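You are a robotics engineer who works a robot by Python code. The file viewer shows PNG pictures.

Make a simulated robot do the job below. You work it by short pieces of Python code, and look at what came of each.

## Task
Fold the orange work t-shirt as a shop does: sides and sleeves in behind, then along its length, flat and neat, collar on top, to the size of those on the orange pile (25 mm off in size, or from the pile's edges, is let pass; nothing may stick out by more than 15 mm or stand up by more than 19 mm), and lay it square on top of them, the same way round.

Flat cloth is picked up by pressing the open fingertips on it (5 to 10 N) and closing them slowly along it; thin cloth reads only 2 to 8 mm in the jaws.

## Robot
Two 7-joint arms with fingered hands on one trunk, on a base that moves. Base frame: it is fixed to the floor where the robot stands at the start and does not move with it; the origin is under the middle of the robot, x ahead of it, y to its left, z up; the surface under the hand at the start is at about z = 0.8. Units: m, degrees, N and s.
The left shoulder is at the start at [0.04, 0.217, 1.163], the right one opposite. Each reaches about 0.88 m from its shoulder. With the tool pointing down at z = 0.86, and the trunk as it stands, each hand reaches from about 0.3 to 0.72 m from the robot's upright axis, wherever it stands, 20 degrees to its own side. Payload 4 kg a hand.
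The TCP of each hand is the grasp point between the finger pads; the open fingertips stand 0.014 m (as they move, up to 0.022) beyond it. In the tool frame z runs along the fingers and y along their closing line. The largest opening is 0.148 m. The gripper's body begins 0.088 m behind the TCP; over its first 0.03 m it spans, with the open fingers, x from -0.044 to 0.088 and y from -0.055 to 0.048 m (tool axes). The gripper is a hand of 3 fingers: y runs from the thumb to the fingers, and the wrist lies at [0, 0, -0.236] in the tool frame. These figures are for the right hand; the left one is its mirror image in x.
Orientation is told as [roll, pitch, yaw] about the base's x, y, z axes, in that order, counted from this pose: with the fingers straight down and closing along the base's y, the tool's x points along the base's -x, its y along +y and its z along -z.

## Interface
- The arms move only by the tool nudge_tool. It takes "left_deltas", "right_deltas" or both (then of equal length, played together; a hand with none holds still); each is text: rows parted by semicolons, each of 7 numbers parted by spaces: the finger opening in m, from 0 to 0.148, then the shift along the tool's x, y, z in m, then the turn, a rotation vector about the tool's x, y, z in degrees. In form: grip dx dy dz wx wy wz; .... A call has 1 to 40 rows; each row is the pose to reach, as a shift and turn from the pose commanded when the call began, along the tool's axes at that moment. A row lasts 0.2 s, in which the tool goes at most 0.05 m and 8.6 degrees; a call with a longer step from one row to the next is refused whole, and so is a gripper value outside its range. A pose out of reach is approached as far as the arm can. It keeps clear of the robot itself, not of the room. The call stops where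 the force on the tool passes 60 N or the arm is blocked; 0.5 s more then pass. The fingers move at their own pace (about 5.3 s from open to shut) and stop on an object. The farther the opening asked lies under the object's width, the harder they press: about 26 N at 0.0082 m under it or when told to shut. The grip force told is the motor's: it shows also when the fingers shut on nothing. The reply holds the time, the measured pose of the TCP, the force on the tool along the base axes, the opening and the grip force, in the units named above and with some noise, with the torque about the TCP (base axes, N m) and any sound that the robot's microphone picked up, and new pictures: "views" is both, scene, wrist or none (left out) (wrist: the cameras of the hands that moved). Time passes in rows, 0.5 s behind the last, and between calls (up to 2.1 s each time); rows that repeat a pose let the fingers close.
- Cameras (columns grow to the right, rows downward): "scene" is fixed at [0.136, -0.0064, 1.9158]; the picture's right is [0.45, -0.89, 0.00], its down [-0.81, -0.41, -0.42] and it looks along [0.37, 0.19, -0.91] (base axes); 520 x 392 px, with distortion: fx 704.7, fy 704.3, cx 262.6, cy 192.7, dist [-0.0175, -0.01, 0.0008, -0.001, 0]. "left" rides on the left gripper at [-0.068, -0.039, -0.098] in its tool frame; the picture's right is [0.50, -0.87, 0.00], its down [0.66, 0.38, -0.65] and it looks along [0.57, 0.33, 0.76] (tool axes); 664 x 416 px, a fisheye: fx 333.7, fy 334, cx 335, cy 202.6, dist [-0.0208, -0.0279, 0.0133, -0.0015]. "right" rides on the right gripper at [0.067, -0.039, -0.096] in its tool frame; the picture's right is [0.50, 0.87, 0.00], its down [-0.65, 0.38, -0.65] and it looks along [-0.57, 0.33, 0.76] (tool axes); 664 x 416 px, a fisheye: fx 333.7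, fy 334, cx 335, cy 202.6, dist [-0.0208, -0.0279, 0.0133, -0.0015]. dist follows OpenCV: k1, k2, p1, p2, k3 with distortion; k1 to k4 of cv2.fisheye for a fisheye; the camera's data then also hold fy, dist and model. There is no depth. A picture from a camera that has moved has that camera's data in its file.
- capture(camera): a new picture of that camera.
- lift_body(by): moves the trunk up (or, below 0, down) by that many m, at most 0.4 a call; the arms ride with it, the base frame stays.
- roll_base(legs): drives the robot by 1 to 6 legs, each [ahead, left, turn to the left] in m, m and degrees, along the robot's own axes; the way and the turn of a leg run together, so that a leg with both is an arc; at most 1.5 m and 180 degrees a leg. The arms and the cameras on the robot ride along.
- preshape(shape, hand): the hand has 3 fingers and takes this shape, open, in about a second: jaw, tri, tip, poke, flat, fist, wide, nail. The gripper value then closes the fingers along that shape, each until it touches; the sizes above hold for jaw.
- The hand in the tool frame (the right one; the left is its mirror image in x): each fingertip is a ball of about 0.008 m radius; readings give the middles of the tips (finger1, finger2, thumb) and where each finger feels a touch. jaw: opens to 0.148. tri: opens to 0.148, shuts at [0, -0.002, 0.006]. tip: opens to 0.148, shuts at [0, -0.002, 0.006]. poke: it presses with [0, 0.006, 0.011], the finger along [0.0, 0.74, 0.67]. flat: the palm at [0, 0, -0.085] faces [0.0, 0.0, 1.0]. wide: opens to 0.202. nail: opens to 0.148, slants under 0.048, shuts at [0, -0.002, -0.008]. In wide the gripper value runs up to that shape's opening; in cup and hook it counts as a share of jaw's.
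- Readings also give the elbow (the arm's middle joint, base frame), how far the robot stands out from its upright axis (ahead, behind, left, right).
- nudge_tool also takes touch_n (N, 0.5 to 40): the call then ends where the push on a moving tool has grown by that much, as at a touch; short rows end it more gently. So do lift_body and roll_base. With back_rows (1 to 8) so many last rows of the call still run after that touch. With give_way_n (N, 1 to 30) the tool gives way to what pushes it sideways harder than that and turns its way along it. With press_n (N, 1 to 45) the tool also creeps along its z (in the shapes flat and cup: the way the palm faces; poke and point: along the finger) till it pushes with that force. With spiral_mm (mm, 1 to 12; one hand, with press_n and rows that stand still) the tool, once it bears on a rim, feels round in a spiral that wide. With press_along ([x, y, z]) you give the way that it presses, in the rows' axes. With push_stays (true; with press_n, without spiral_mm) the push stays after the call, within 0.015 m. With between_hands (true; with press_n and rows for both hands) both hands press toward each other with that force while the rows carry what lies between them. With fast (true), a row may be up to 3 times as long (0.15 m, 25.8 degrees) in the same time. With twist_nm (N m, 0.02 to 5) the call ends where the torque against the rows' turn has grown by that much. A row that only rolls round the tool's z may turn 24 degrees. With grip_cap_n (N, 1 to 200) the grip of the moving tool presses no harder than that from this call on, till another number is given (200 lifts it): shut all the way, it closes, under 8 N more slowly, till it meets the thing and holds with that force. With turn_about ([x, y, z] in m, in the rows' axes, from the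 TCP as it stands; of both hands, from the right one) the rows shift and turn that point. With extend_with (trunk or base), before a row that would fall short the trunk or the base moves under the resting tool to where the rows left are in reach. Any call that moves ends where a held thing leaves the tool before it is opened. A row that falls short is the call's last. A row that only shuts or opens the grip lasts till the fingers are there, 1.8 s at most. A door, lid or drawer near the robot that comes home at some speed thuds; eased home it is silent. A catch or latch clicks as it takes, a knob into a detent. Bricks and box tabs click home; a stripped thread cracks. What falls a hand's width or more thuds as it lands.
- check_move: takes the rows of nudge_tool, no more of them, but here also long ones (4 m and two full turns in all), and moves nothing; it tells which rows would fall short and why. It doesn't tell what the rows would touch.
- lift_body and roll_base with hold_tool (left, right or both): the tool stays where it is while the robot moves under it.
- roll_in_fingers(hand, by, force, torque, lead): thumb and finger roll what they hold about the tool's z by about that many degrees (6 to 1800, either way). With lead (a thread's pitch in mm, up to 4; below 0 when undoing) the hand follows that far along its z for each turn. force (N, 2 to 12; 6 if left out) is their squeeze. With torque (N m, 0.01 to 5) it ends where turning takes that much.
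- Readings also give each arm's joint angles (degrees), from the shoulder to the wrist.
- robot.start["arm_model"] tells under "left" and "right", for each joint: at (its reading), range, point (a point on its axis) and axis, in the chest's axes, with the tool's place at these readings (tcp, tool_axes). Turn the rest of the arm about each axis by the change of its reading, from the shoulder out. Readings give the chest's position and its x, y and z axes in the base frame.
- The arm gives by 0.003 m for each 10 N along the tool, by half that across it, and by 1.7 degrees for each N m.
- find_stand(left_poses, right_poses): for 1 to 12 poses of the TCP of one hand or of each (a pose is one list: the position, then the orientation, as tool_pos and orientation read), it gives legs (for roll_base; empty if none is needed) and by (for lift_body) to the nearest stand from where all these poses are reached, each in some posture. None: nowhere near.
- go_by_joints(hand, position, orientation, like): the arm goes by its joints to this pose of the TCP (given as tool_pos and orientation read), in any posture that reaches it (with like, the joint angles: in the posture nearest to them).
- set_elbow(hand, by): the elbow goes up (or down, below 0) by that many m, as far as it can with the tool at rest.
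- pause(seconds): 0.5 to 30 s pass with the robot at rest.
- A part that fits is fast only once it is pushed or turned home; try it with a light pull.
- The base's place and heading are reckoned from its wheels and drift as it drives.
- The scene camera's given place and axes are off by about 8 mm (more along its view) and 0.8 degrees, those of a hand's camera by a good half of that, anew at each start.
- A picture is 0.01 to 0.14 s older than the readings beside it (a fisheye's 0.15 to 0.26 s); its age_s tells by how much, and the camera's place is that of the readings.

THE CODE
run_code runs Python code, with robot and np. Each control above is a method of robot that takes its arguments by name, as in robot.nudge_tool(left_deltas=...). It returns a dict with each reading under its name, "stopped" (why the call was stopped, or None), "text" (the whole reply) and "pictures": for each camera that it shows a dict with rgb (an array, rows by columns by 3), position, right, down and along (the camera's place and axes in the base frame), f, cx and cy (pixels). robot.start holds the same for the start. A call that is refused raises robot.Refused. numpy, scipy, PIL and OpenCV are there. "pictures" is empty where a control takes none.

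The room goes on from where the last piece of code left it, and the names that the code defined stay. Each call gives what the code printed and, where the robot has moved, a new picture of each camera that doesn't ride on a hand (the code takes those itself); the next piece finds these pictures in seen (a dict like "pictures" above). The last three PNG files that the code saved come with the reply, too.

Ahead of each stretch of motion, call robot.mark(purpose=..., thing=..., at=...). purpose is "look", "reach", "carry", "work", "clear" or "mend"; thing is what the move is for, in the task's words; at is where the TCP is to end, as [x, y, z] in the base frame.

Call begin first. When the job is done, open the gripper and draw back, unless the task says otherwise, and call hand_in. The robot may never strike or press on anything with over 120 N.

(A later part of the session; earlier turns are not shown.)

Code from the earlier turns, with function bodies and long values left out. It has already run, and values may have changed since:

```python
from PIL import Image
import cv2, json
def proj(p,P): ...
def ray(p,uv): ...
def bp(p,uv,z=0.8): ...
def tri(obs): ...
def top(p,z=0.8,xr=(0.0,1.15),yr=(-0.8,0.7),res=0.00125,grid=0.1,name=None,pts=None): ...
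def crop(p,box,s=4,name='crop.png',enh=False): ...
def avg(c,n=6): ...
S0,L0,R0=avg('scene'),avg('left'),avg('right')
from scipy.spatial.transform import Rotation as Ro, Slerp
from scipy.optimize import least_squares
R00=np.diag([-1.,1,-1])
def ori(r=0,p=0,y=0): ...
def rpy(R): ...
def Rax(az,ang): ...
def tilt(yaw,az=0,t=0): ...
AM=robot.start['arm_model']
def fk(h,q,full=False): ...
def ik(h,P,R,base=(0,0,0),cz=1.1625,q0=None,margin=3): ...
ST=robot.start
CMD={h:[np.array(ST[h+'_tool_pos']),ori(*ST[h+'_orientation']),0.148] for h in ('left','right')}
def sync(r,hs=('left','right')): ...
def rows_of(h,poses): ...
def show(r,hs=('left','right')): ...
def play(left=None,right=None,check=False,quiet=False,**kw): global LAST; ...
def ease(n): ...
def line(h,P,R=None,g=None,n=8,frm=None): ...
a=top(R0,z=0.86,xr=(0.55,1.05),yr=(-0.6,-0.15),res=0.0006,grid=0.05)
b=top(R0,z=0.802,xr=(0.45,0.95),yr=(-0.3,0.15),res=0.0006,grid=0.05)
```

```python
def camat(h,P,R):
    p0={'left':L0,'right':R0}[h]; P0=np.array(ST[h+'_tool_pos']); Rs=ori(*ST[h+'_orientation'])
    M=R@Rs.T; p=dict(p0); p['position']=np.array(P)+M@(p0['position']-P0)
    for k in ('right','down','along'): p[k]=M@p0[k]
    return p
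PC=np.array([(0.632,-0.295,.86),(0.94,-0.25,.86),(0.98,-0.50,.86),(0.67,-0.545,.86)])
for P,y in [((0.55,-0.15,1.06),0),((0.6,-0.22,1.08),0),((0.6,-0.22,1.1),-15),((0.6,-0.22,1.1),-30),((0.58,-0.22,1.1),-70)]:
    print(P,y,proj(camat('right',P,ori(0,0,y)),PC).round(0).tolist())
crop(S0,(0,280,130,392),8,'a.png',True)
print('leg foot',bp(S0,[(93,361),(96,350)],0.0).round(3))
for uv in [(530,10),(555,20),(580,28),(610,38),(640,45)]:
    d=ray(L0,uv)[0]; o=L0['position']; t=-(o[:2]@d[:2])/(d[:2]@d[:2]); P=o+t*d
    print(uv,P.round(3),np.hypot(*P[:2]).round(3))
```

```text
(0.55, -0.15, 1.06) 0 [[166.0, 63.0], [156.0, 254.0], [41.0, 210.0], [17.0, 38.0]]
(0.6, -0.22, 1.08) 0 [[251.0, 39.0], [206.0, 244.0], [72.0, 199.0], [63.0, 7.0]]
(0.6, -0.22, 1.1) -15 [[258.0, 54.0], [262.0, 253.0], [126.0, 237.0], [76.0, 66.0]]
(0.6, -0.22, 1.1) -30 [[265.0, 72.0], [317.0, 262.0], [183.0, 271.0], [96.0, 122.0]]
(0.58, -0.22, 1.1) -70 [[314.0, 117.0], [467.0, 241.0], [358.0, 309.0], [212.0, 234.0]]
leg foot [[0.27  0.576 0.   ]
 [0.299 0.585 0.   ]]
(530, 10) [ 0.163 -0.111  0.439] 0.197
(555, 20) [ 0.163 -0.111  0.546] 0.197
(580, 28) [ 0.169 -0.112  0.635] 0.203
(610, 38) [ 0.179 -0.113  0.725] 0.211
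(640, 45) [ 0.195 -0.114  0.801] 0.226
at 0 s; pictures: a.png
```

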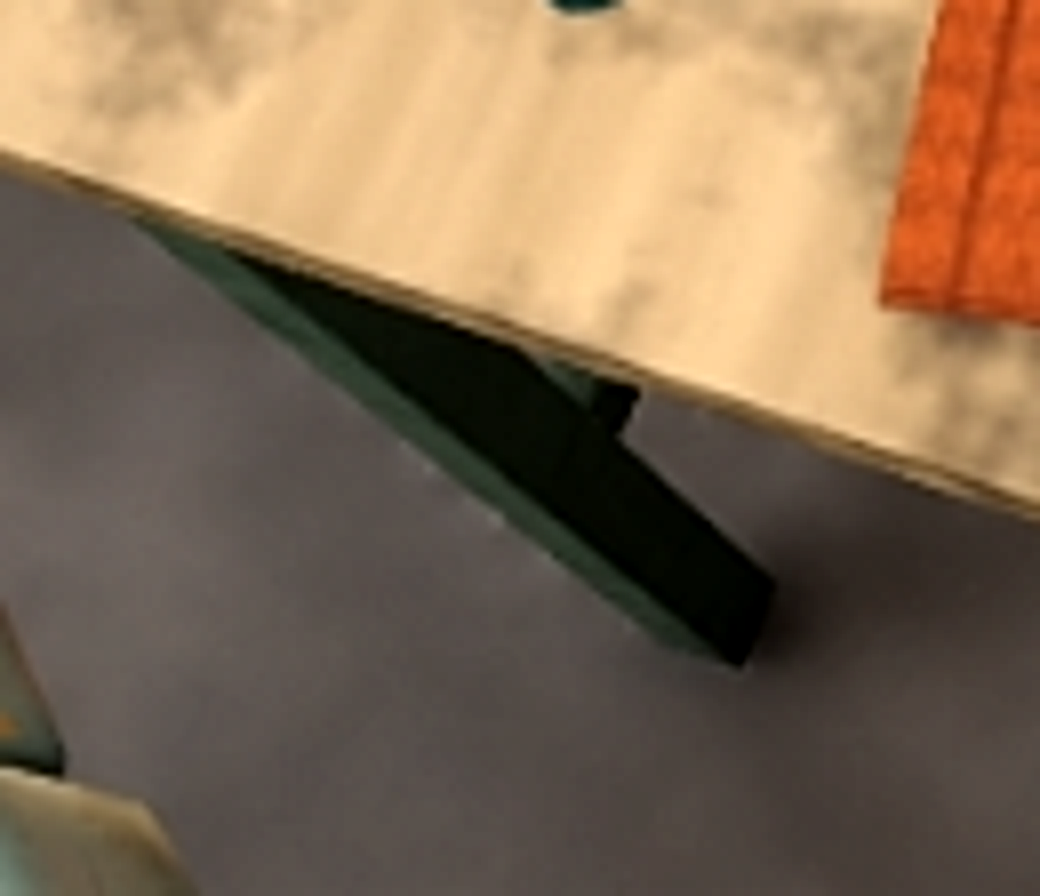

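```python
robot.mark(purpose='reach',thing='orange work t-shirt',at=[0.60,-0.22,1.08])
n=18
l=line('left',(0.41,0.366,0.97),ori(0,0,110),0.05,n)
r=line('right',(0.60,-0.22,1.08),ori(0,0,-12),0.05,n)
res=play(l,r)
S1,L1,R1=avg('scene'),avg('left'),avg('right')
crop(R1,(0,0,664,416),2,'a.png'); crop(L1,(0,0,664,416),2,'b.png')
top(R1,z=0.86,xr=(0.5,1.15),yr=(-0.85,-0.1),res=0.0007,grid=0.05,name='c.png');
```

```text
t 5.2 stopped None
left [0.4093, 0.3646, 0.9715] [0.1, 0.0, 109.9] F [0.3, 0.0, -0.5] gap 0.0498 gf 0.1 q [71.5, 66.4, -56.7, 116.7, -141.6, 137.5, 15.9]
   tips [[-0.0285, 0.0165, 0.0061], [0.0274, 0.0163, 0.0059], [-0.0007, -0.0335, 0.006]] elbow [0.206, 0.541, 1.125]
right [0.5987, -0.2208, 1.0815] [0.0, -0.2, -11.9] F [0.1, -0.3, 0.3] gap 0.0493 gf 0.0 q [109.6, 28.5, -97.8, 65.9, -117.0, 121.5, 97.5]
   tips [[0.0285, 0.016, 0.0066], [-0.0288, 0.0158, 0.0059], [0.0002, -0.0332, 0.0058]] elbow [0.357, -0.365, 1.272]
base [-0.001, -0.0008, 0.0] chest [0.0052, 0.001, 1.1625]
   left joints allow a turn about the tool's z of [200.0, -170.0]
   right joints allow a turn about the tool's z of [80.0, -270.0]
at 5 s; pictures: scene, a.png, b.png, c.png
```

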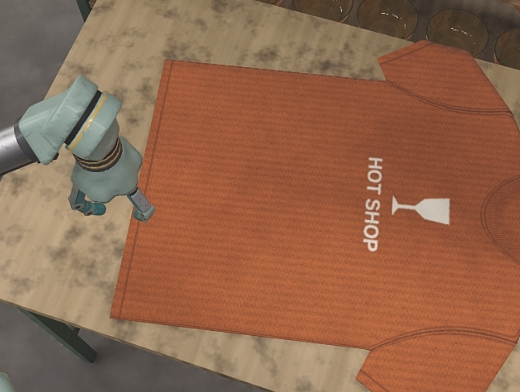

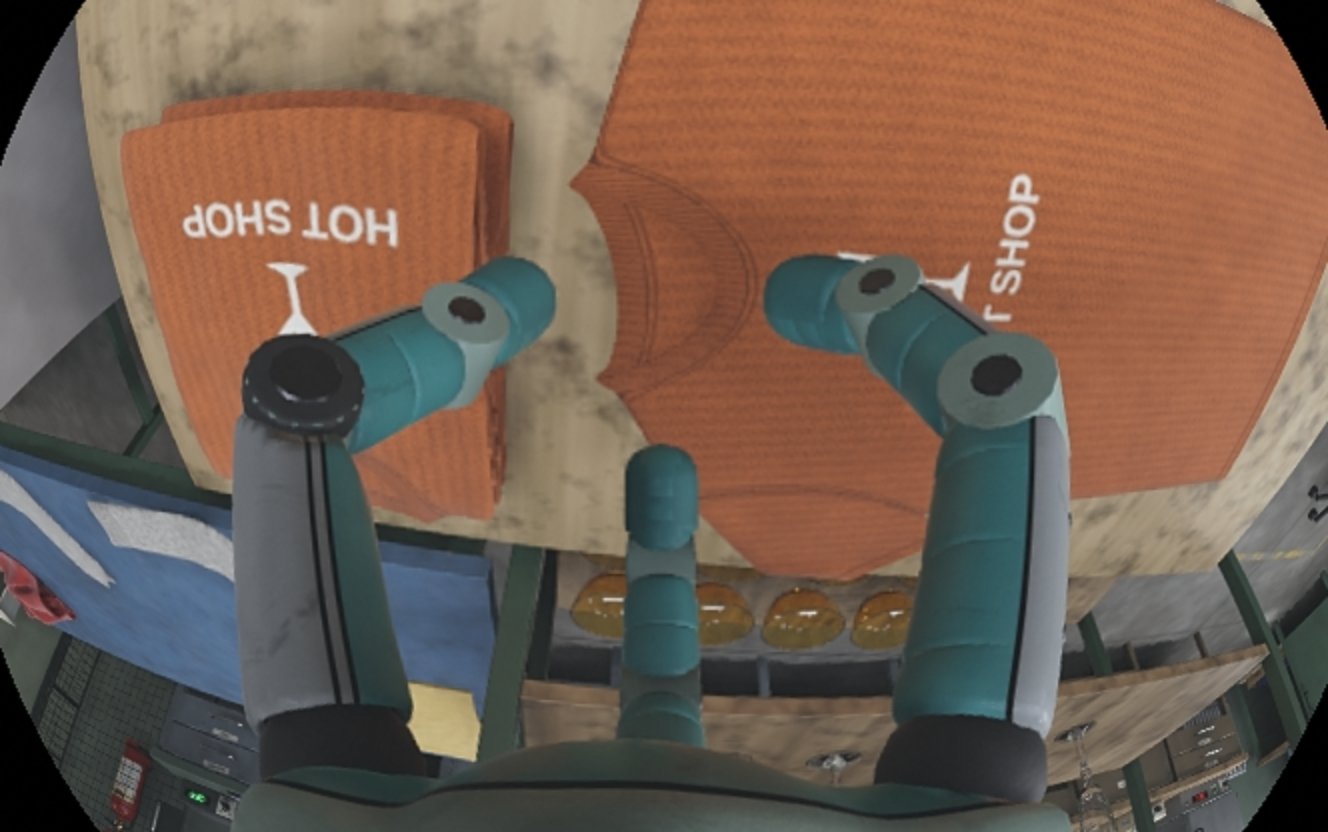

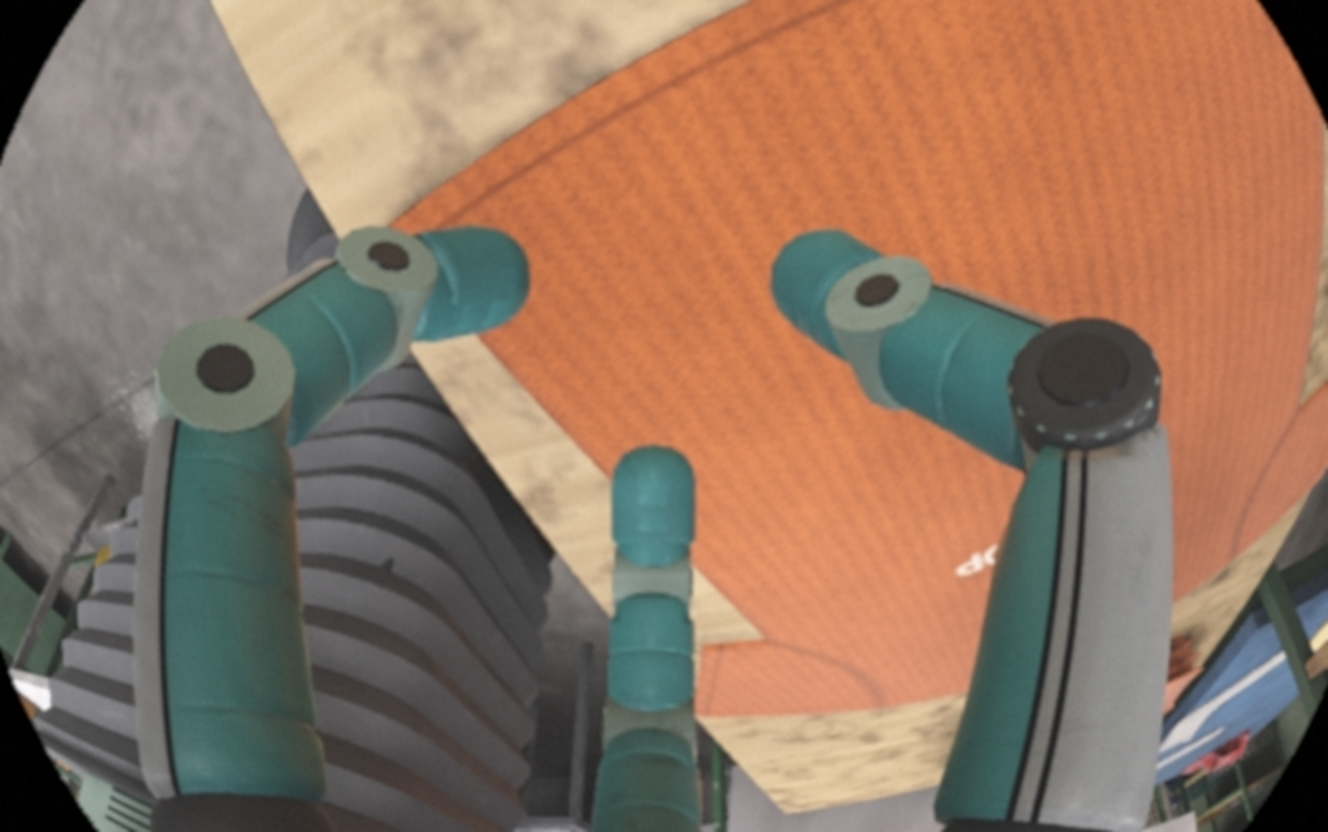

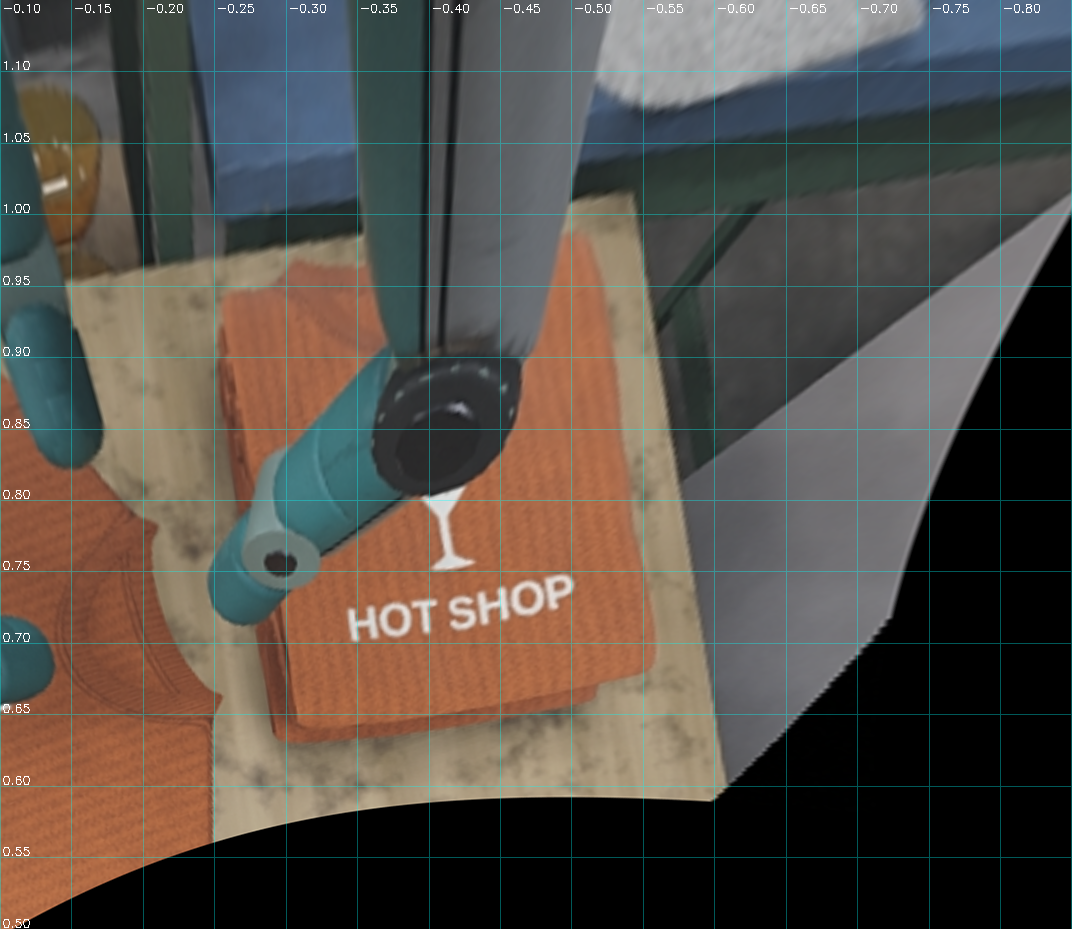

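```python
def gray(im): 
    g=im[...,2].astype(np.float32); return g
def shift_at(pa,pb,z,xr,yr,res=0.0005):
    a=gray(top(pa,z,xr,yr,res,0)); m=0.03
    b=gray(top(pb,z,(xr[0]-m,xr[1]+m),(yr[0]-m,yr[1]+m),res,0))
    c=cv2.matchTemplate(b,a,cv2.TM_CCOEFF_NORMED); _,mx,_,loc=cv2.minMaxLoc(c)
    return round(mx,2),round(-(loc[1]*res-m),4),round(-(loc[0]*res-m),4)
for z in (0.84,0.845,0.85,0.855,0.86): print('pile',z,shift_at(R0,R1,z,(0.69,0.78),(-0.46,-0.33)))
for z in (0.79,0.8,0.81): print('shirt',z,shift_at(R0,S1,z,(0.56,0.76),(-0.08,0.11)),shift_at(R1,S1,z,(0.56,0.64),(0.0,0.07)))
top(R1,z=0.802,xr=(0.5,1.15),yr=(-0.35,0.3),res=0.0007,grid=0.05,name='a.png');
top(L1,z=0.802,xr=(0.2,0.8),yr=(-0.35,0.55),res=0.0008,grid=0.05,name='b.png');
for uv in [(277,285),(273,305),(270,340),(268,370),(265,400)]:
    d=ray(L1,uv)[0]; o=L1['position']; t=-(o[:2]@d[:2])/(d[:2]@d[:2]); P=o+t*d
    print(uv,P.round(3),np.hypot(*P[:2]).round(3))
for uv in [(148,185),(62,258),(42,290),(35,320),(30,345)]:
    d=ray(L1,uv)[0]; o=L1['position']; t=-(o[:2]@d[:2])/(d[:2]@d[:2]); P=o+t*d
    print(uv,P.round(3),np.hypot(*P[:2]).round(3))
```

```text
pile 0.84 (0.9, 0.0005, -0.0035)
pile 0.845 (0.89, 0.003, -0.0065)
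pile 0.85 (0.89, 0.005, -0.0095)
pile 0.855 (0.89, 0.0075, -0.0125)
pile 0.86 (0.9, 0.01, -0.0155)
shirt 0.79 (0.96, 0.0065, -0.0045) (0.99, 0.009, -0.004)
shirt 0.8 (0.92, 0.0095, -0.0015) (0.98, 0.007, 0.003)
shirt 0.81 (0.87, 0.012, 0.001) (0.95, 0.005, 0.0095)
(277, 285) [ 0.209 -0.085  0.682] 0.226
(273, 305) [ 0.206 -0.085  0.73 ] 0.223
(270, 340) [ 0.209 -0.085  0.808] 0.225
(268, 370) [ 0.211 -0.085  0.869] 0.227
(265, 400) [ 0.211 -0.085  0.927] 0.227
(148, 185) [-0.074  0.111  0.529] 0.134
(62, 258) [-0.093  0.19   0.82 ] 0.212
(42, 290) [-0.094  0.197  0.896] 0.218
(35, 320) [-0.093  0.186  0.948] 0.207
(30, 345) [-0.092  0.178  0.991] 0.2
at 5 s; pictures: a.png, b.png
```

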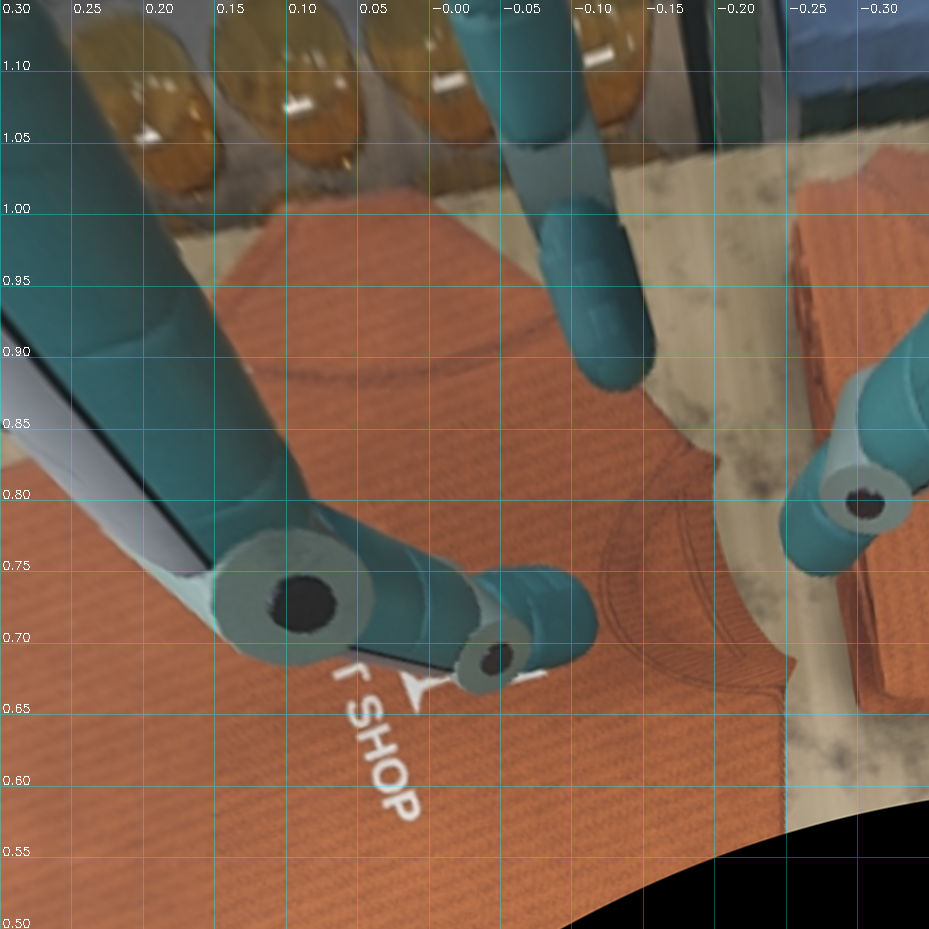

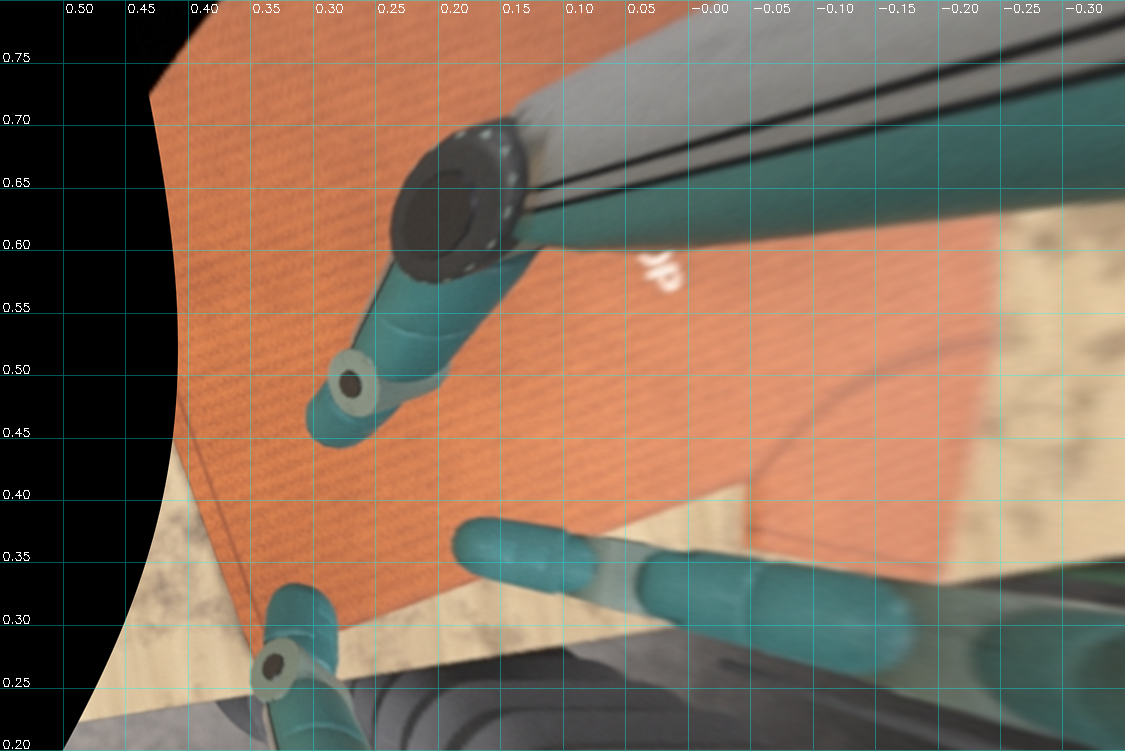

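```python
S1['cam']='scene';S0['cam']='scene';R0['cam']=R1['cam']='right';L0['cam']=L1['cam']='left'
CAL={c:np.zeros(6) for c in ('scene','left','right')}
def cal(p,C=None):
    x=(C or CAL)[p['cam']]; q=dict(p); B=np.stack([p['right'],p['down'],p['along']],1)
    q['position']=p['position']+B@x[:3]; B2=B@Ro.from_rotvec(x[3:]).as_matrix()
    q['right'],q['down'],q['along']=B2.T; return q
def feat(im):
    f=im.astype(np.float32); return np.stack([f[...,2],f[...,0]-f[...,2]],-1)
def matches(pa,pb,z,xr,yr,half=0.03,m=0.025,step=0.035,res=0.001,thr=0.88):
    A=top(cal(pa),z,xr,yr,res,0); B=top(cal(pb),z,xr,yr,res,0)
    va=A.sum(-1)>30; vb=B.sum(-1)>30
    ga=cv2.GaussianBlur(A[...,2].astype(np.float32),(0,0),1.5); gb=cv2.GaussianBlur(B[...,2].astype(np.float32),(0,0),1.5)
    h=int(half/res); mm=int(m/res); out=[]
    for i in range(h+mm,A.shape[0]-h-mm,int(step/res)):
        for j in range(h+mm,A.shape[1]-h-mm,int(step/res)):
            if not va[i-h:i+h,j-h:j+h].all() or not vb[i-h:i+h,j-h:j+h].all(): continue
            t=ga[i-h:i+h,j-h:j+h]; gy,gx=np.gradient(t); ev=np.linalg.eigvalsh([[np.mean(gx*gx),np.mean(gx*gy)],[np.mean(gx*gy),np.mean(gy*gy)]])
            if ev[0]<0.25 or ev[0]<0.2*ev[1]: continue
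            c=cv2.matchTemplate(gb[i-h-mm:i+h+mm,j-h-mm:j+h+mm],t,cv2.TM_CCOEFF_NORMED); _,mx,_,(u,v)=cv2.minMaxLoc(c)
            if mx<thr or min(u,v)<1 or max(u,v)>=2*mm: continue
            du=0.5*(c[v,u-1]-c[v,u+1])/(c[v,u-1]-2*c[v,u]+c[v,u+1]); dv=0.5*(c[v-1,u]-c[v+1,u])/(c[v-1,u]-2*c[v,u]+c[v+1,u])
            Pa=np.array([xr[1]-i*res,yr[1]-j*res,z]); Pb=Pa-np.array([(v+dv-mm)*res,(u+du-mm)*res,0])
            out.append((proj(cal(pa),Pa),proj(cal(pb),Pb),Pa))
    return out
aT=np.radians(8.7); TX=np.array([np.cos(aT),np.sin(aT),0]); TY=np.array([-np.sin(aT),np.cos(aT),0])
def ontable(P): 
    a,b=P@TX,P@TY
    return 0.34<a<0.98 and -0.72<b<0.54 and not(a>0.54 and b<-0.33)
PAIRS=[]
def addpairs(lst):
    for pa,pb in lst:
        ms=[m for m in matches(pa,pb,0.8,(0.2,1.1),(-0.75,0.7)) if ontable(m[2])]
        print(pa['cam'],pb['cam'],len(ms))
        if ms: PAIRS.append((pa,pb,np.array([m[0] for m in ms]),np.array([m[1] for m in ms])))
addpairs([(S1,R0),(S1,R1),(S1,L0),(S1,L1),(R0,R1),(L0,L1),(R0,L0),(R0,L1),(R1,L1)])
def solve(zfix=None):
    def un(x): return {c:x[6*i:6*i+6] for i,c in enumerate(('scene','left','right'))}
    sig=np.r_[[.006,.006,.01],[.01]*3,[.004]*3,[.006]*3,[.004]*3,[.006]*3]
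    def f(x):
        C=un(x); z=x[18]; out=[x[:18]/sig,[(z-(zfix or .8))/(0.0005 if zfix else .02)]]
        for pa,pb,ua,ub in PAIRS:
            out.append(((bp(cal(pa,C),ua,z)-bp(cal(pb,C),ub,z))[:,:2]/0.002).ravel())
        return np.concatenate(out)
    s=least_squares(f,np.r_[np.zeros(18),.8],loss='soft_l1',x_scale=0.01)
    CAL.update(un(s.x)); print('z',s.x[18].round(4),'med res mm',np.median(np.abs(f(s.x)[19:]))*2,{c:np.r_[v[:3]*1000,np.degrees(v[3:])].round(2) for c,v in CAL.items()}); return s.x[18]
zt=solve()
for z in (0.83,0.835,0.84,0.845,0.85): print('pile',z,shift_at(cal(R0),cal(R1),z,(0.69,0.80),(-0.48,-0.35)))
```

```text
scene right 59
scene right 26
scene left 13
scene left 6
right right 19
left left 1
right left 16
right left 10
right left 2
z 0.805 med res mm 0.40404844153626995 {'scene': array([-1.94,  7.41, 14.65, -0.16, -0.13, -0.47]), 'left': array([ 3.1 ,  1.56,  6.25, -0.44,  0.08, -0.5 ]), 'right': array([ 6.49e+00,  8.80e-01, -1.18e+01,  5.00e-02, -3.40e-01,  1.00e-02])}
pile 0.83 (0.91, -0.0095, 0.0115)
pile 0.835 (0.91, -0.0075, 0.0085)
pile 0.84 (0.91, -0.005, 0.0055)
pile 0.845 (0.91, -0.0025, 0.0025)
pile 0.85 (0.92, -0.0, -0.0005)
at 5 s; pictures: none, as the robot has not moved
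```

```python
def P2(p,uv,z): return bp(cal(p),np.array(uv)/2-0.25,z)[0]   # from the doubled pictures
for nm,uv in dict(NL=(481,122),NR=(121,138),FL=(492,520),FR=(222,478)).items(): print(nm,P2(R1,uv,0.85).round(3))
top(cal(R1),z=0.85,xr=(0.58,1.05),yr=(-0.65,-0.2),res=0.0005,grid=0.05,name='a.png');
top(cal(S1),z=0.806,xr=(0.2,1.1),yr=(-0.35,0.6),res=0.001,grid=0.05,name='b.png');
SH={}
for nm,uv in dict(hemN=(110.3,317.5),hemF=(165.3,59.8),pitN=(369.5,349),pitF=(386,80.5),cuffF=(377.5,58.5),cuffN=(356,377.5),shN=(517,341),shF=(511,112)).items():
    SH[nm]=bp(cal(S1),uv,0.806)[0]
for nm,uv in dict(neckN=(569,184),neckF=(596,377),colN=(593,159),colF=(624,400),back=(617,290),scoop=(756,280)).items(): SH[nm]=P2(R1,uv,0.806)
O=(SH['hemN']+SH['hemF'])/2; V=SH['hemF']-SH['hemN']; V/=np.linalg.norm(V); U=np.array([V[1],-V[0],0])
print(O,np.degrees(np.arctan2(V[1],V[0])))
for k,v in SH.items(): print(k,v.round(3),'u,v',((v-O)@U).round(3),((v-O)@V).round(3))
for uv in [(640,0),(620,75),(605,125)]:
    v=P2(R1,uv,0.806); print('shoulder',((v-O)@U).round(3),((v-O)@V).round(3))
for nm,p,uv in [('nl',L0,(408,458)),('n',L0,(1080,3)),('nr',L1,(783,812)),('r',R1,(77,40)),('r2',R1,(195,486)),('far',R1,(560,553)),('far2',R1,(1100,577))]:
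    v=P2(p,uv,0.805); print(nm,v.round(3),(v@TX).round(3),(v@TY).round(3))
```

```text
NL [ 0.639 -0.309  0.85 ]
NR [ 0.685 -0.576  0.85 ]
FL [ 0.961 -0.255  0.85 ]
FR [ 1.01  -0.521  0.85 ]
[0.50699287 0.42584097 0.806     ] 20.739204892465292
hemN [0.276 0.338 0.806] u,v -0.0 -0.247
hemF [0.738 0.513 0.806] u,v -0.0 0.247
pitN [ 0.42  -0.045  0.806] u,v 0.409 -0.248
pitF [0.887 0.129 0.806] u,v 0.412 0.25
cuffF [0.925 0.163 0.806] u,v 0.394 0.298
cuffN [ 0.371 -0.044  0.806] u,v 0.391 -0.294
shN [ 0.538 -0.245  0.806] u,v 0.638 -0.209
shF [ 0.93  -0.099  0.806] u,v 0.64 0.21
neckN [ 0.682 -0.256  0.806] u,v 0.699 -0.078
neckF [ 0.824 -0.202  0.806] u,v 0.7 0.074
colN [ 0.661 -0.246  0.806] u,v 0.683 -0.093
colF [ 0.839 -0.177  0.806] u,v 0.681 0.097
back [ 0.747 -0.207  0.806] u,v 0.677 0.0
scoop [ 0.711 -0.122  0.806] u,v 0.584 -0.003
shoulder 0.648 -0.19
shoulder 0.662 -0.145
shoulder 0.674 -0.115
nl [0.205 0.603 0.805] 0.294 0.566
n [0.294 0.067 0.805] 0.301 0.022
nr [ 0.418 -0.699  0.805] 0.308 -0.755
r [ 0.626 -0.678  0.805] 0.516 -0.765
r2 [ 1.109 -0.605  0.805] 1.005 -0.766
far [ 1.048 -0.186  0.805] 1.008 -0.342
far2 [0.938 0.464 0.805] 0.997 0.317
at 5 s; pictures: a.png, b.png
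```

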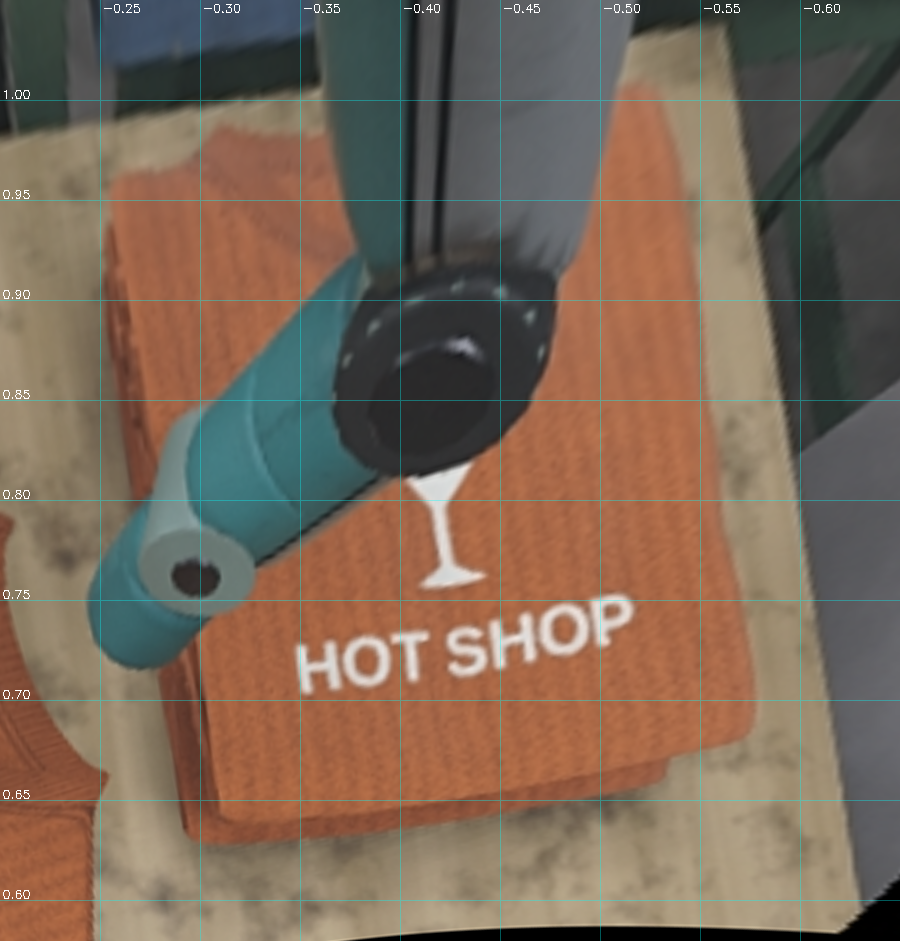

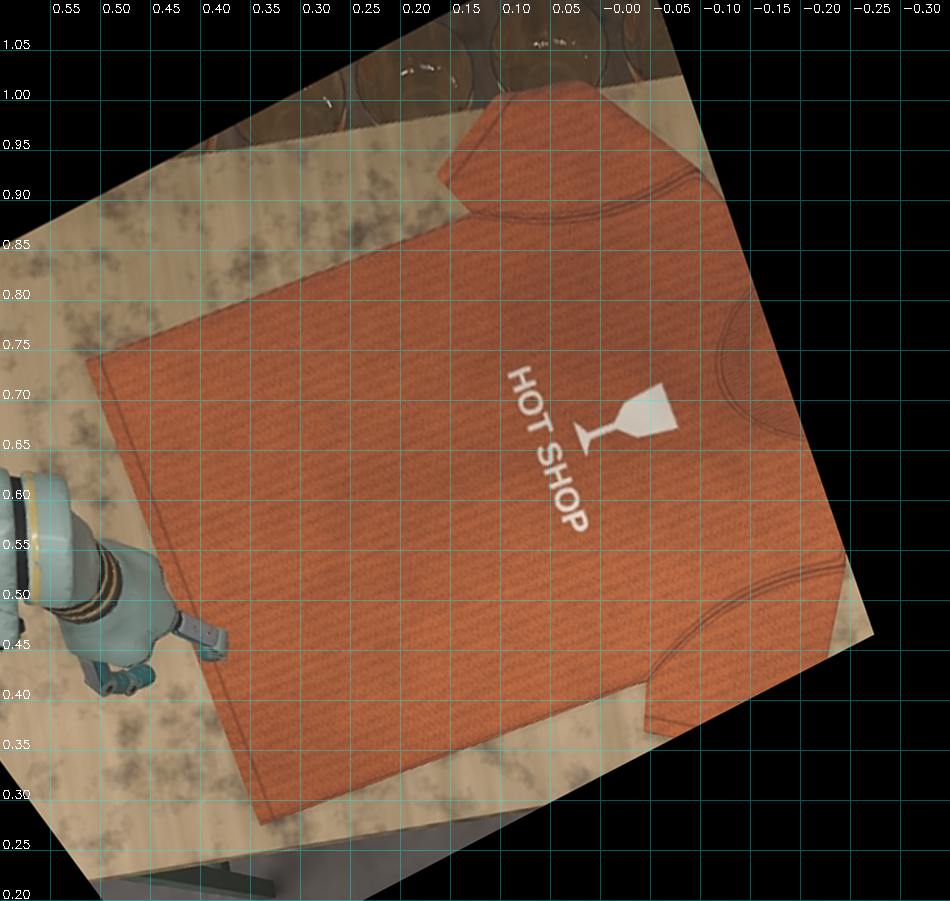

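```python
def sp(u,v,z): 
    P=O+U*u+V*v; P=P.copy(); P[2]=z; return P
YAW=110.7
PL=sp(0.029,-0.146,0.835); PR=sp(0.630,-0.146,0.835); print(PL,PR)
robot.mark(purpose='reach',thing='orange work t-shirt',at=[float(PR[0]),float(PR[1]),0.82])
n=19
l=line('left',PL,ori(0,0,YAW),0.05,n); r=line('right',PR,ori(0,0,YAW),0.05,n)
c=play(l,r,check=True)
res=play(l,r)
L2,R2=avg('left'),avg('right'); L2['cam']='left';R2['cam']='right'
crop(R2,(0,0,664,416),2,'a.png'); crop(L2,(0,0,664,416),2,'b.png')
```

```text
[0.38072272 0.34701935 0.835     ] [ 0.59354574 -0.21503702  0.835     ]
every row is in reach
left fingertips at the last pose, as now bent (base frame): [[0.355, 0.368, 0.83], [0.375, 0.314, 0.83], [0.411, 0.358, 0.831]]
right fingertips at the last pose, as now bent (base frame): [[0.588, -0.248, 0.83], [0.568, -0.195, 0.83], [0.624, -0.204, 0.83]]
t 9.5 stopped None
left [0.3801, 0.3461, 0.8364] [-0.1, 0.0, 110.8] F [0.0, -0.5, -0.1] gap 0.0498 gf 0.0 q [46.9, 66.2, -54.1, 122.6, -145.0, 116.1, 32.4]
   tips [[-0.0285, 0.0165, 0.0061], [0.0274, 0.0163, 0.0059], [-0.0007, -0.0335, 0.006]] elbow [0.176, 0.541, 1.06]
right [0.5923, -0.216, 0.8358] [0.1, 0.1, 110.6] F [-0.4, 0.2, 0.5] gap 0.0493 gf 0.1 q [89.0, 30.1, -106.0, 73.0, -111.9, 88.0, -3.9]
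   tips [[0.0285, 0.016, 0.0066], [-0.0288, 0.0158, 0.0059], [0.0002, -0.0332, 0.0058]] elbow [0.37, -0.375, 1.149]
base [-0.001, -0.0008, 0.0] chest [0.0051, 0.0009, 1.1625]
   left joints allow a turn about the tool's z of [220.0, -150.0]
   right joints allow a turn about the tool's z of [200.0, -170.0]
at 10 s; pictures: scene, a.png, b.png
```

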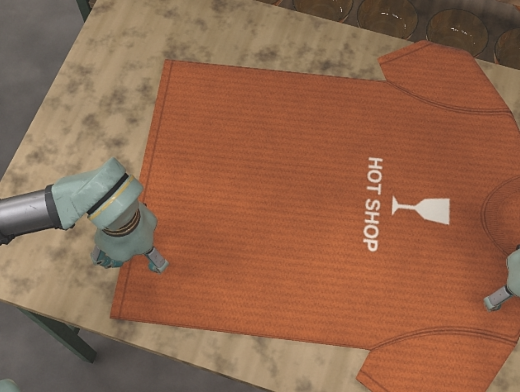

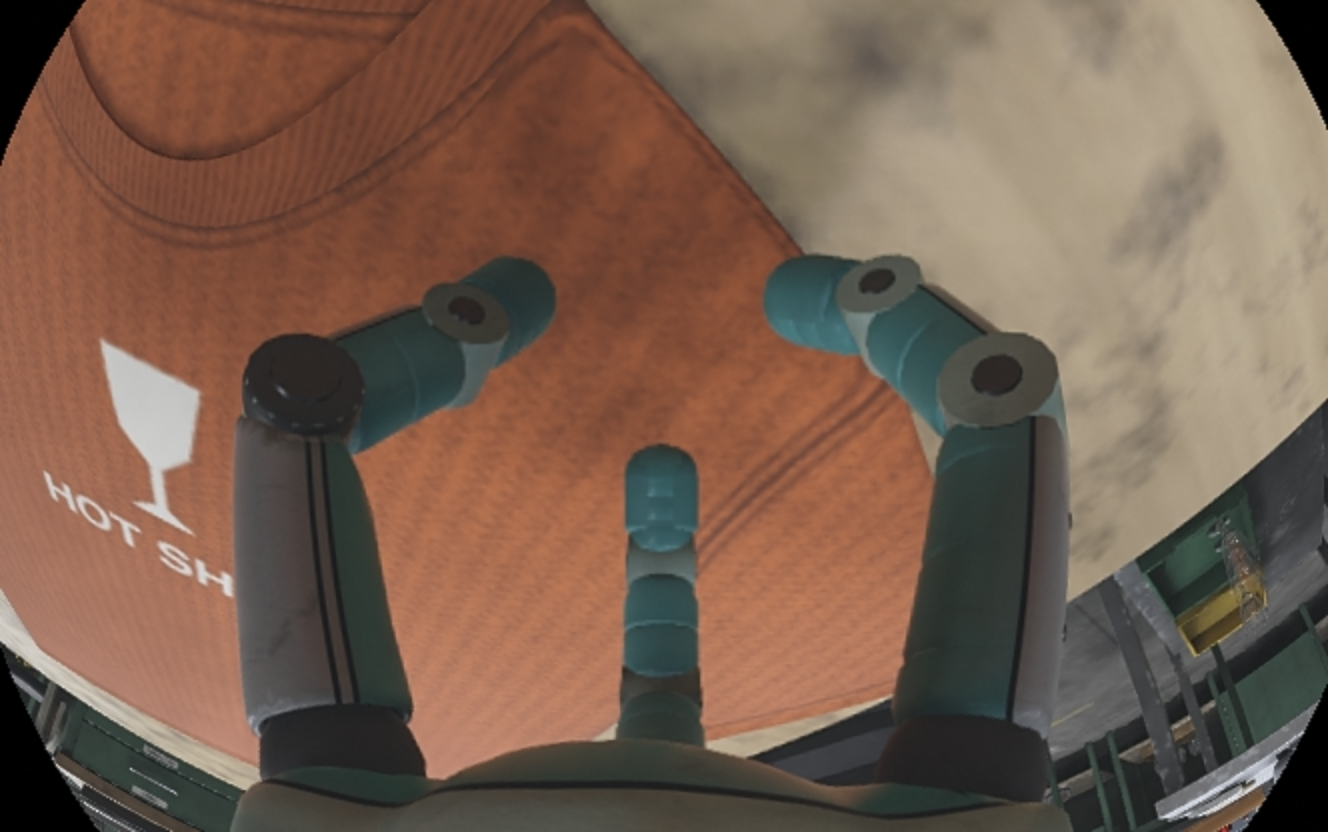

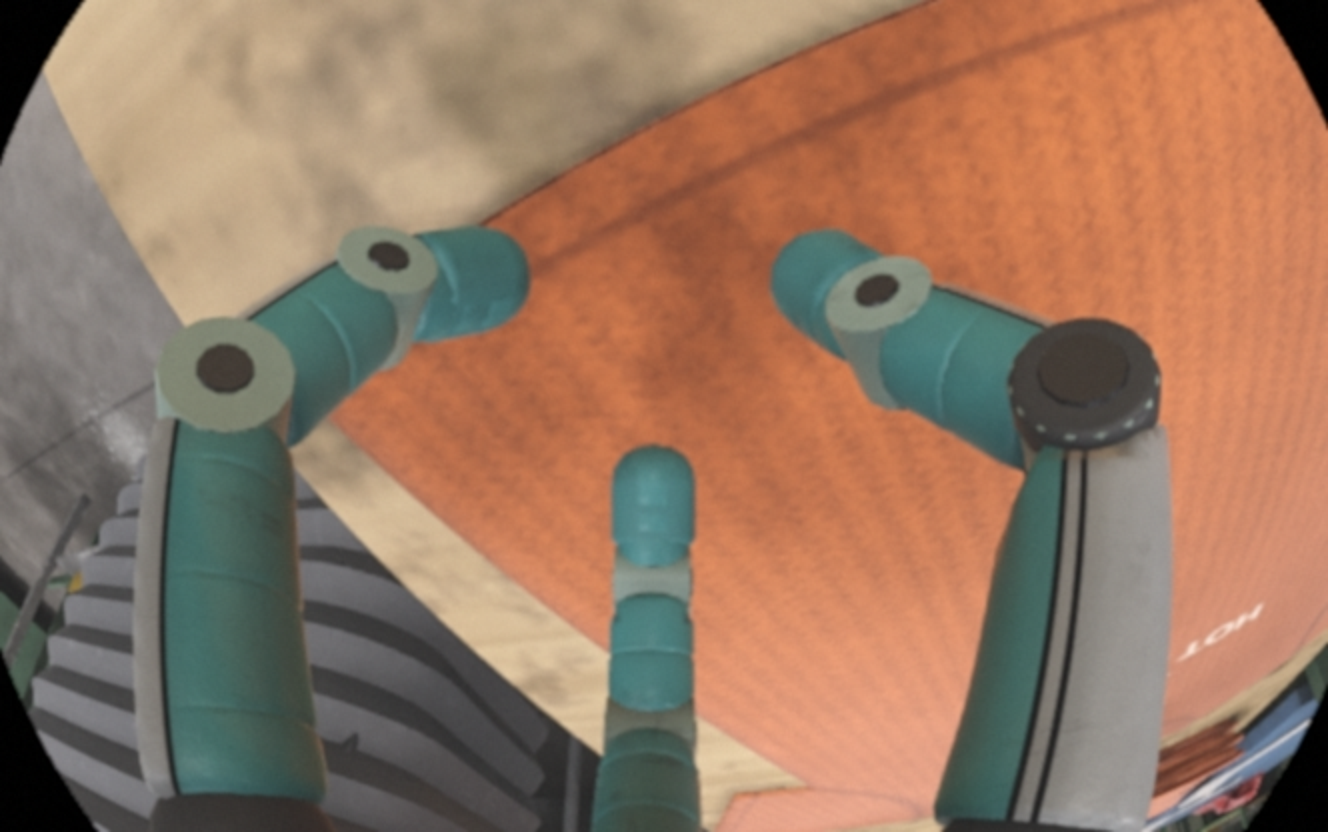

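```python
def down(h,dz,n,g=None):
    P,R,g0=CMD[h]; return [(P+np.array([0,0,-dz*(i+1)/n]),R,g0 if g is None else g) for i in range(n)]
res=play(down('left',0.028,8),down('right',0.028,8),touch_n=4)
print(res['text'])
```

```text
t 11.7 stopped stopped in row 8 (left hand): the force on the tool changed by as much as was asked; the commanded pose now lies on the row's line, as far along as the tool got
left [0.3799, 0.3466, 0.8166] [0.1, 0.0, 110.7] F [0.2, 0.0, 2.5] gap 0.0504 gf 0.0 q [44.4, 65.5, -54.6, 121.2, -145.9, 113.2, 33.1]
   tips [[-0.0287, 0.0169, 0.0049], [0.0274, 0.0163, 0.0059], [-0.0007, -0.0335, 0.006]] elbow [0.174, 0.539, 1.051]
right [0.593, -0.2154, 0.817] [0.1, 0.0, 110.5] F [-0.2, -0.4, 2.2] gap 0.0498 gf 0.0 q [86.9, 29.4, -105.9, 71.5, -112.2, 86.2, -3.6]
   tips [[0.0297, 0.0153, 0.0066], [-0.0288, 0.0173, 0.0057], [0.0002, -0.0332, 0.0058]] elbow [0.371, -0.371, 1.137]
base [-0.001, -0.0008, 0.0] chest [0.0047, 0.0008, 1.1625]
   left joints allow a turn about the tool's z of [220.0, -150.0]
   right joints allow a turn about the tool's z of [200.0, -170.0]
   stopped in row 8 (left hand) the force on the tool changed by as much as was asked; the commanded pose now lies on the row's line, as far along as the tool got
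time_s: 11.7
left_tool_pos: [0.3799, 0.3466, 0.8166]
left_orientation: [0.1, 0.0, 110.7]
left_ft_force: [0.2, 0.0, 2.5]
left_ft_torque: [-0.01, 0.08, 0.01]
left_finger_gap: 0.0504
left_gripper_force: 0.0
left_shape: jaw
left_fingertips: [[-0.0287, 0.0169, 0.0049], [0.0274, 0.0163, 0.0059], [-0.0007, -0.0335, 0.006]]
left_joint angles: [44.4, 65.5, -54.6, 121.2, -145.9, 113.2, 33.1]
left_elbow: [0.174, 0.539, 1.051]
right_tool_pos: [0.593, -0.2154, 0.817]
right_orientation: [0.1, 0.0, 110.5]
right_ft_force: [-0.2, -0.4, 2.2]
right_ft_torque: [0.03, -0.01, -0.01]
right_finger_gap: 0.0498
right_gripper_force: 0.0
right_shape: jaw
right_fingertips: [[0.0297, 0.0153, 0.0066], [-0.0288, 0.0173, 0.0057], [0.0002, -0.0332, 0.0058]]
right_joint angles: [86.9, 29.4, -105.9, 71.5, -112.2, 86.2, -3.6]
right_elbow: [0.371, -0.371, 1.137]
left joints allow a turn about the tool's z of: [220.0, -150.0]
right joints allow a turn about the tool's z of: [200.0, -170.0]
trunk travel left (down, up): [-0.334, 0.172]
robot x, y, heading: [-0.001, -0.0008, 0.0]
stands out: [0.68, 0.28, 0.62, 0.45]
chest position: [0.0047, 0.0008, 1.1625]
chest axes: [[1.0, 0.0, -0.004], [0.0, 1.0, -0.0007], [0.004, 0.0007, 1.0]]
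stopped in row 8 (left hand): the force on the tool changed by as much as was asked; the commanded pose now lies on the row's line, as far along as the tool got
at 12 s; pictures: scene
```

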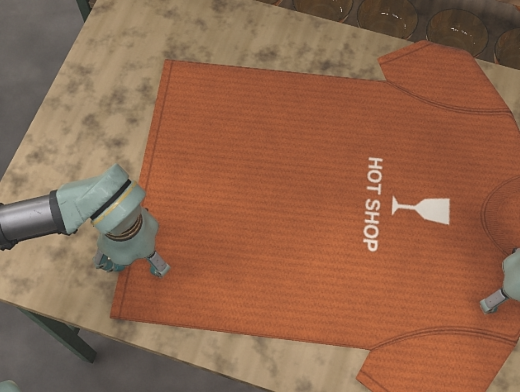

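```python
robot.mark(purpose='work',thing='orange work t-shirt',at=[0.593,-0.215,0.816])
def pinch_rows(h,g0):
    P,R,_=CMD[h]; gs=[g0]*3+list(np.arange(g0-0.005,0.004,-0.005))+[0,0,0]
    return [(P,R,float(g)) for g in gs]
res=play(pinch_rows('left',0.05),pinch_rows('right',0.05),press_n=7)
def snap(n=3):
    out=[]
    for c in ('scene','left','right'):
        p=avg(c,n); p['cam']=c; out.append(p)
    return out
S3,L3,R3=snap()
crop(R3,(0,0,664,416),2,'a.png'); crop(L3,(0,0,664,416),2,'b.png'); crop(S3,(0,0,520,392),2,'c.png')
```

```text
t 17.8 stopped None
left [0.3803, 0.346, 0.8128] [-0.2, 0.1, 110.7] F [1.0, 0.3, 6.7] gap 0.0143 gf 25.8 q [43.9, 65.3, -54.7, 121.0, -146.3, 112.5, 33.4]
   tips [[-0.0074, 0.004, 0.0012], [0.005, 0.0017, 0.0007], [-0.0003, -0.0091, 0.0024]] elbow [0.174, 0.538, 1.049]
right [0.5934, -0.2158, 0.8129] [-0.2, 0.1, 110.5] F [0.9, 0.9, 7.1] gap 0.0174 gf 26.3 q [86.4, 29.4, -105.8, 71.1, -112.4, 85.6, -3.5]
   tips [[0.0081, 0.0039, 0.002], [-0.0083, 0.003, 0.0022], [0.0004, -0.0092, 0.0026]] elbow [0.371, -0.371, 1.134]
base [-0.001, -0.0008, 0.0] chest [0.004, 0.001, 1.1625]
   left_mean force [0.17, -0.24, 6.28]
   right_mean force [0.28, 0.18, 6.03]
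   left joints allow a turn about the tool's z of [220.0, -150.0]
   right joints allow a turn about the tool's z of [200.0, -170.0]
at 18 s; pictures: scene, a.png, b.png, c.png
```

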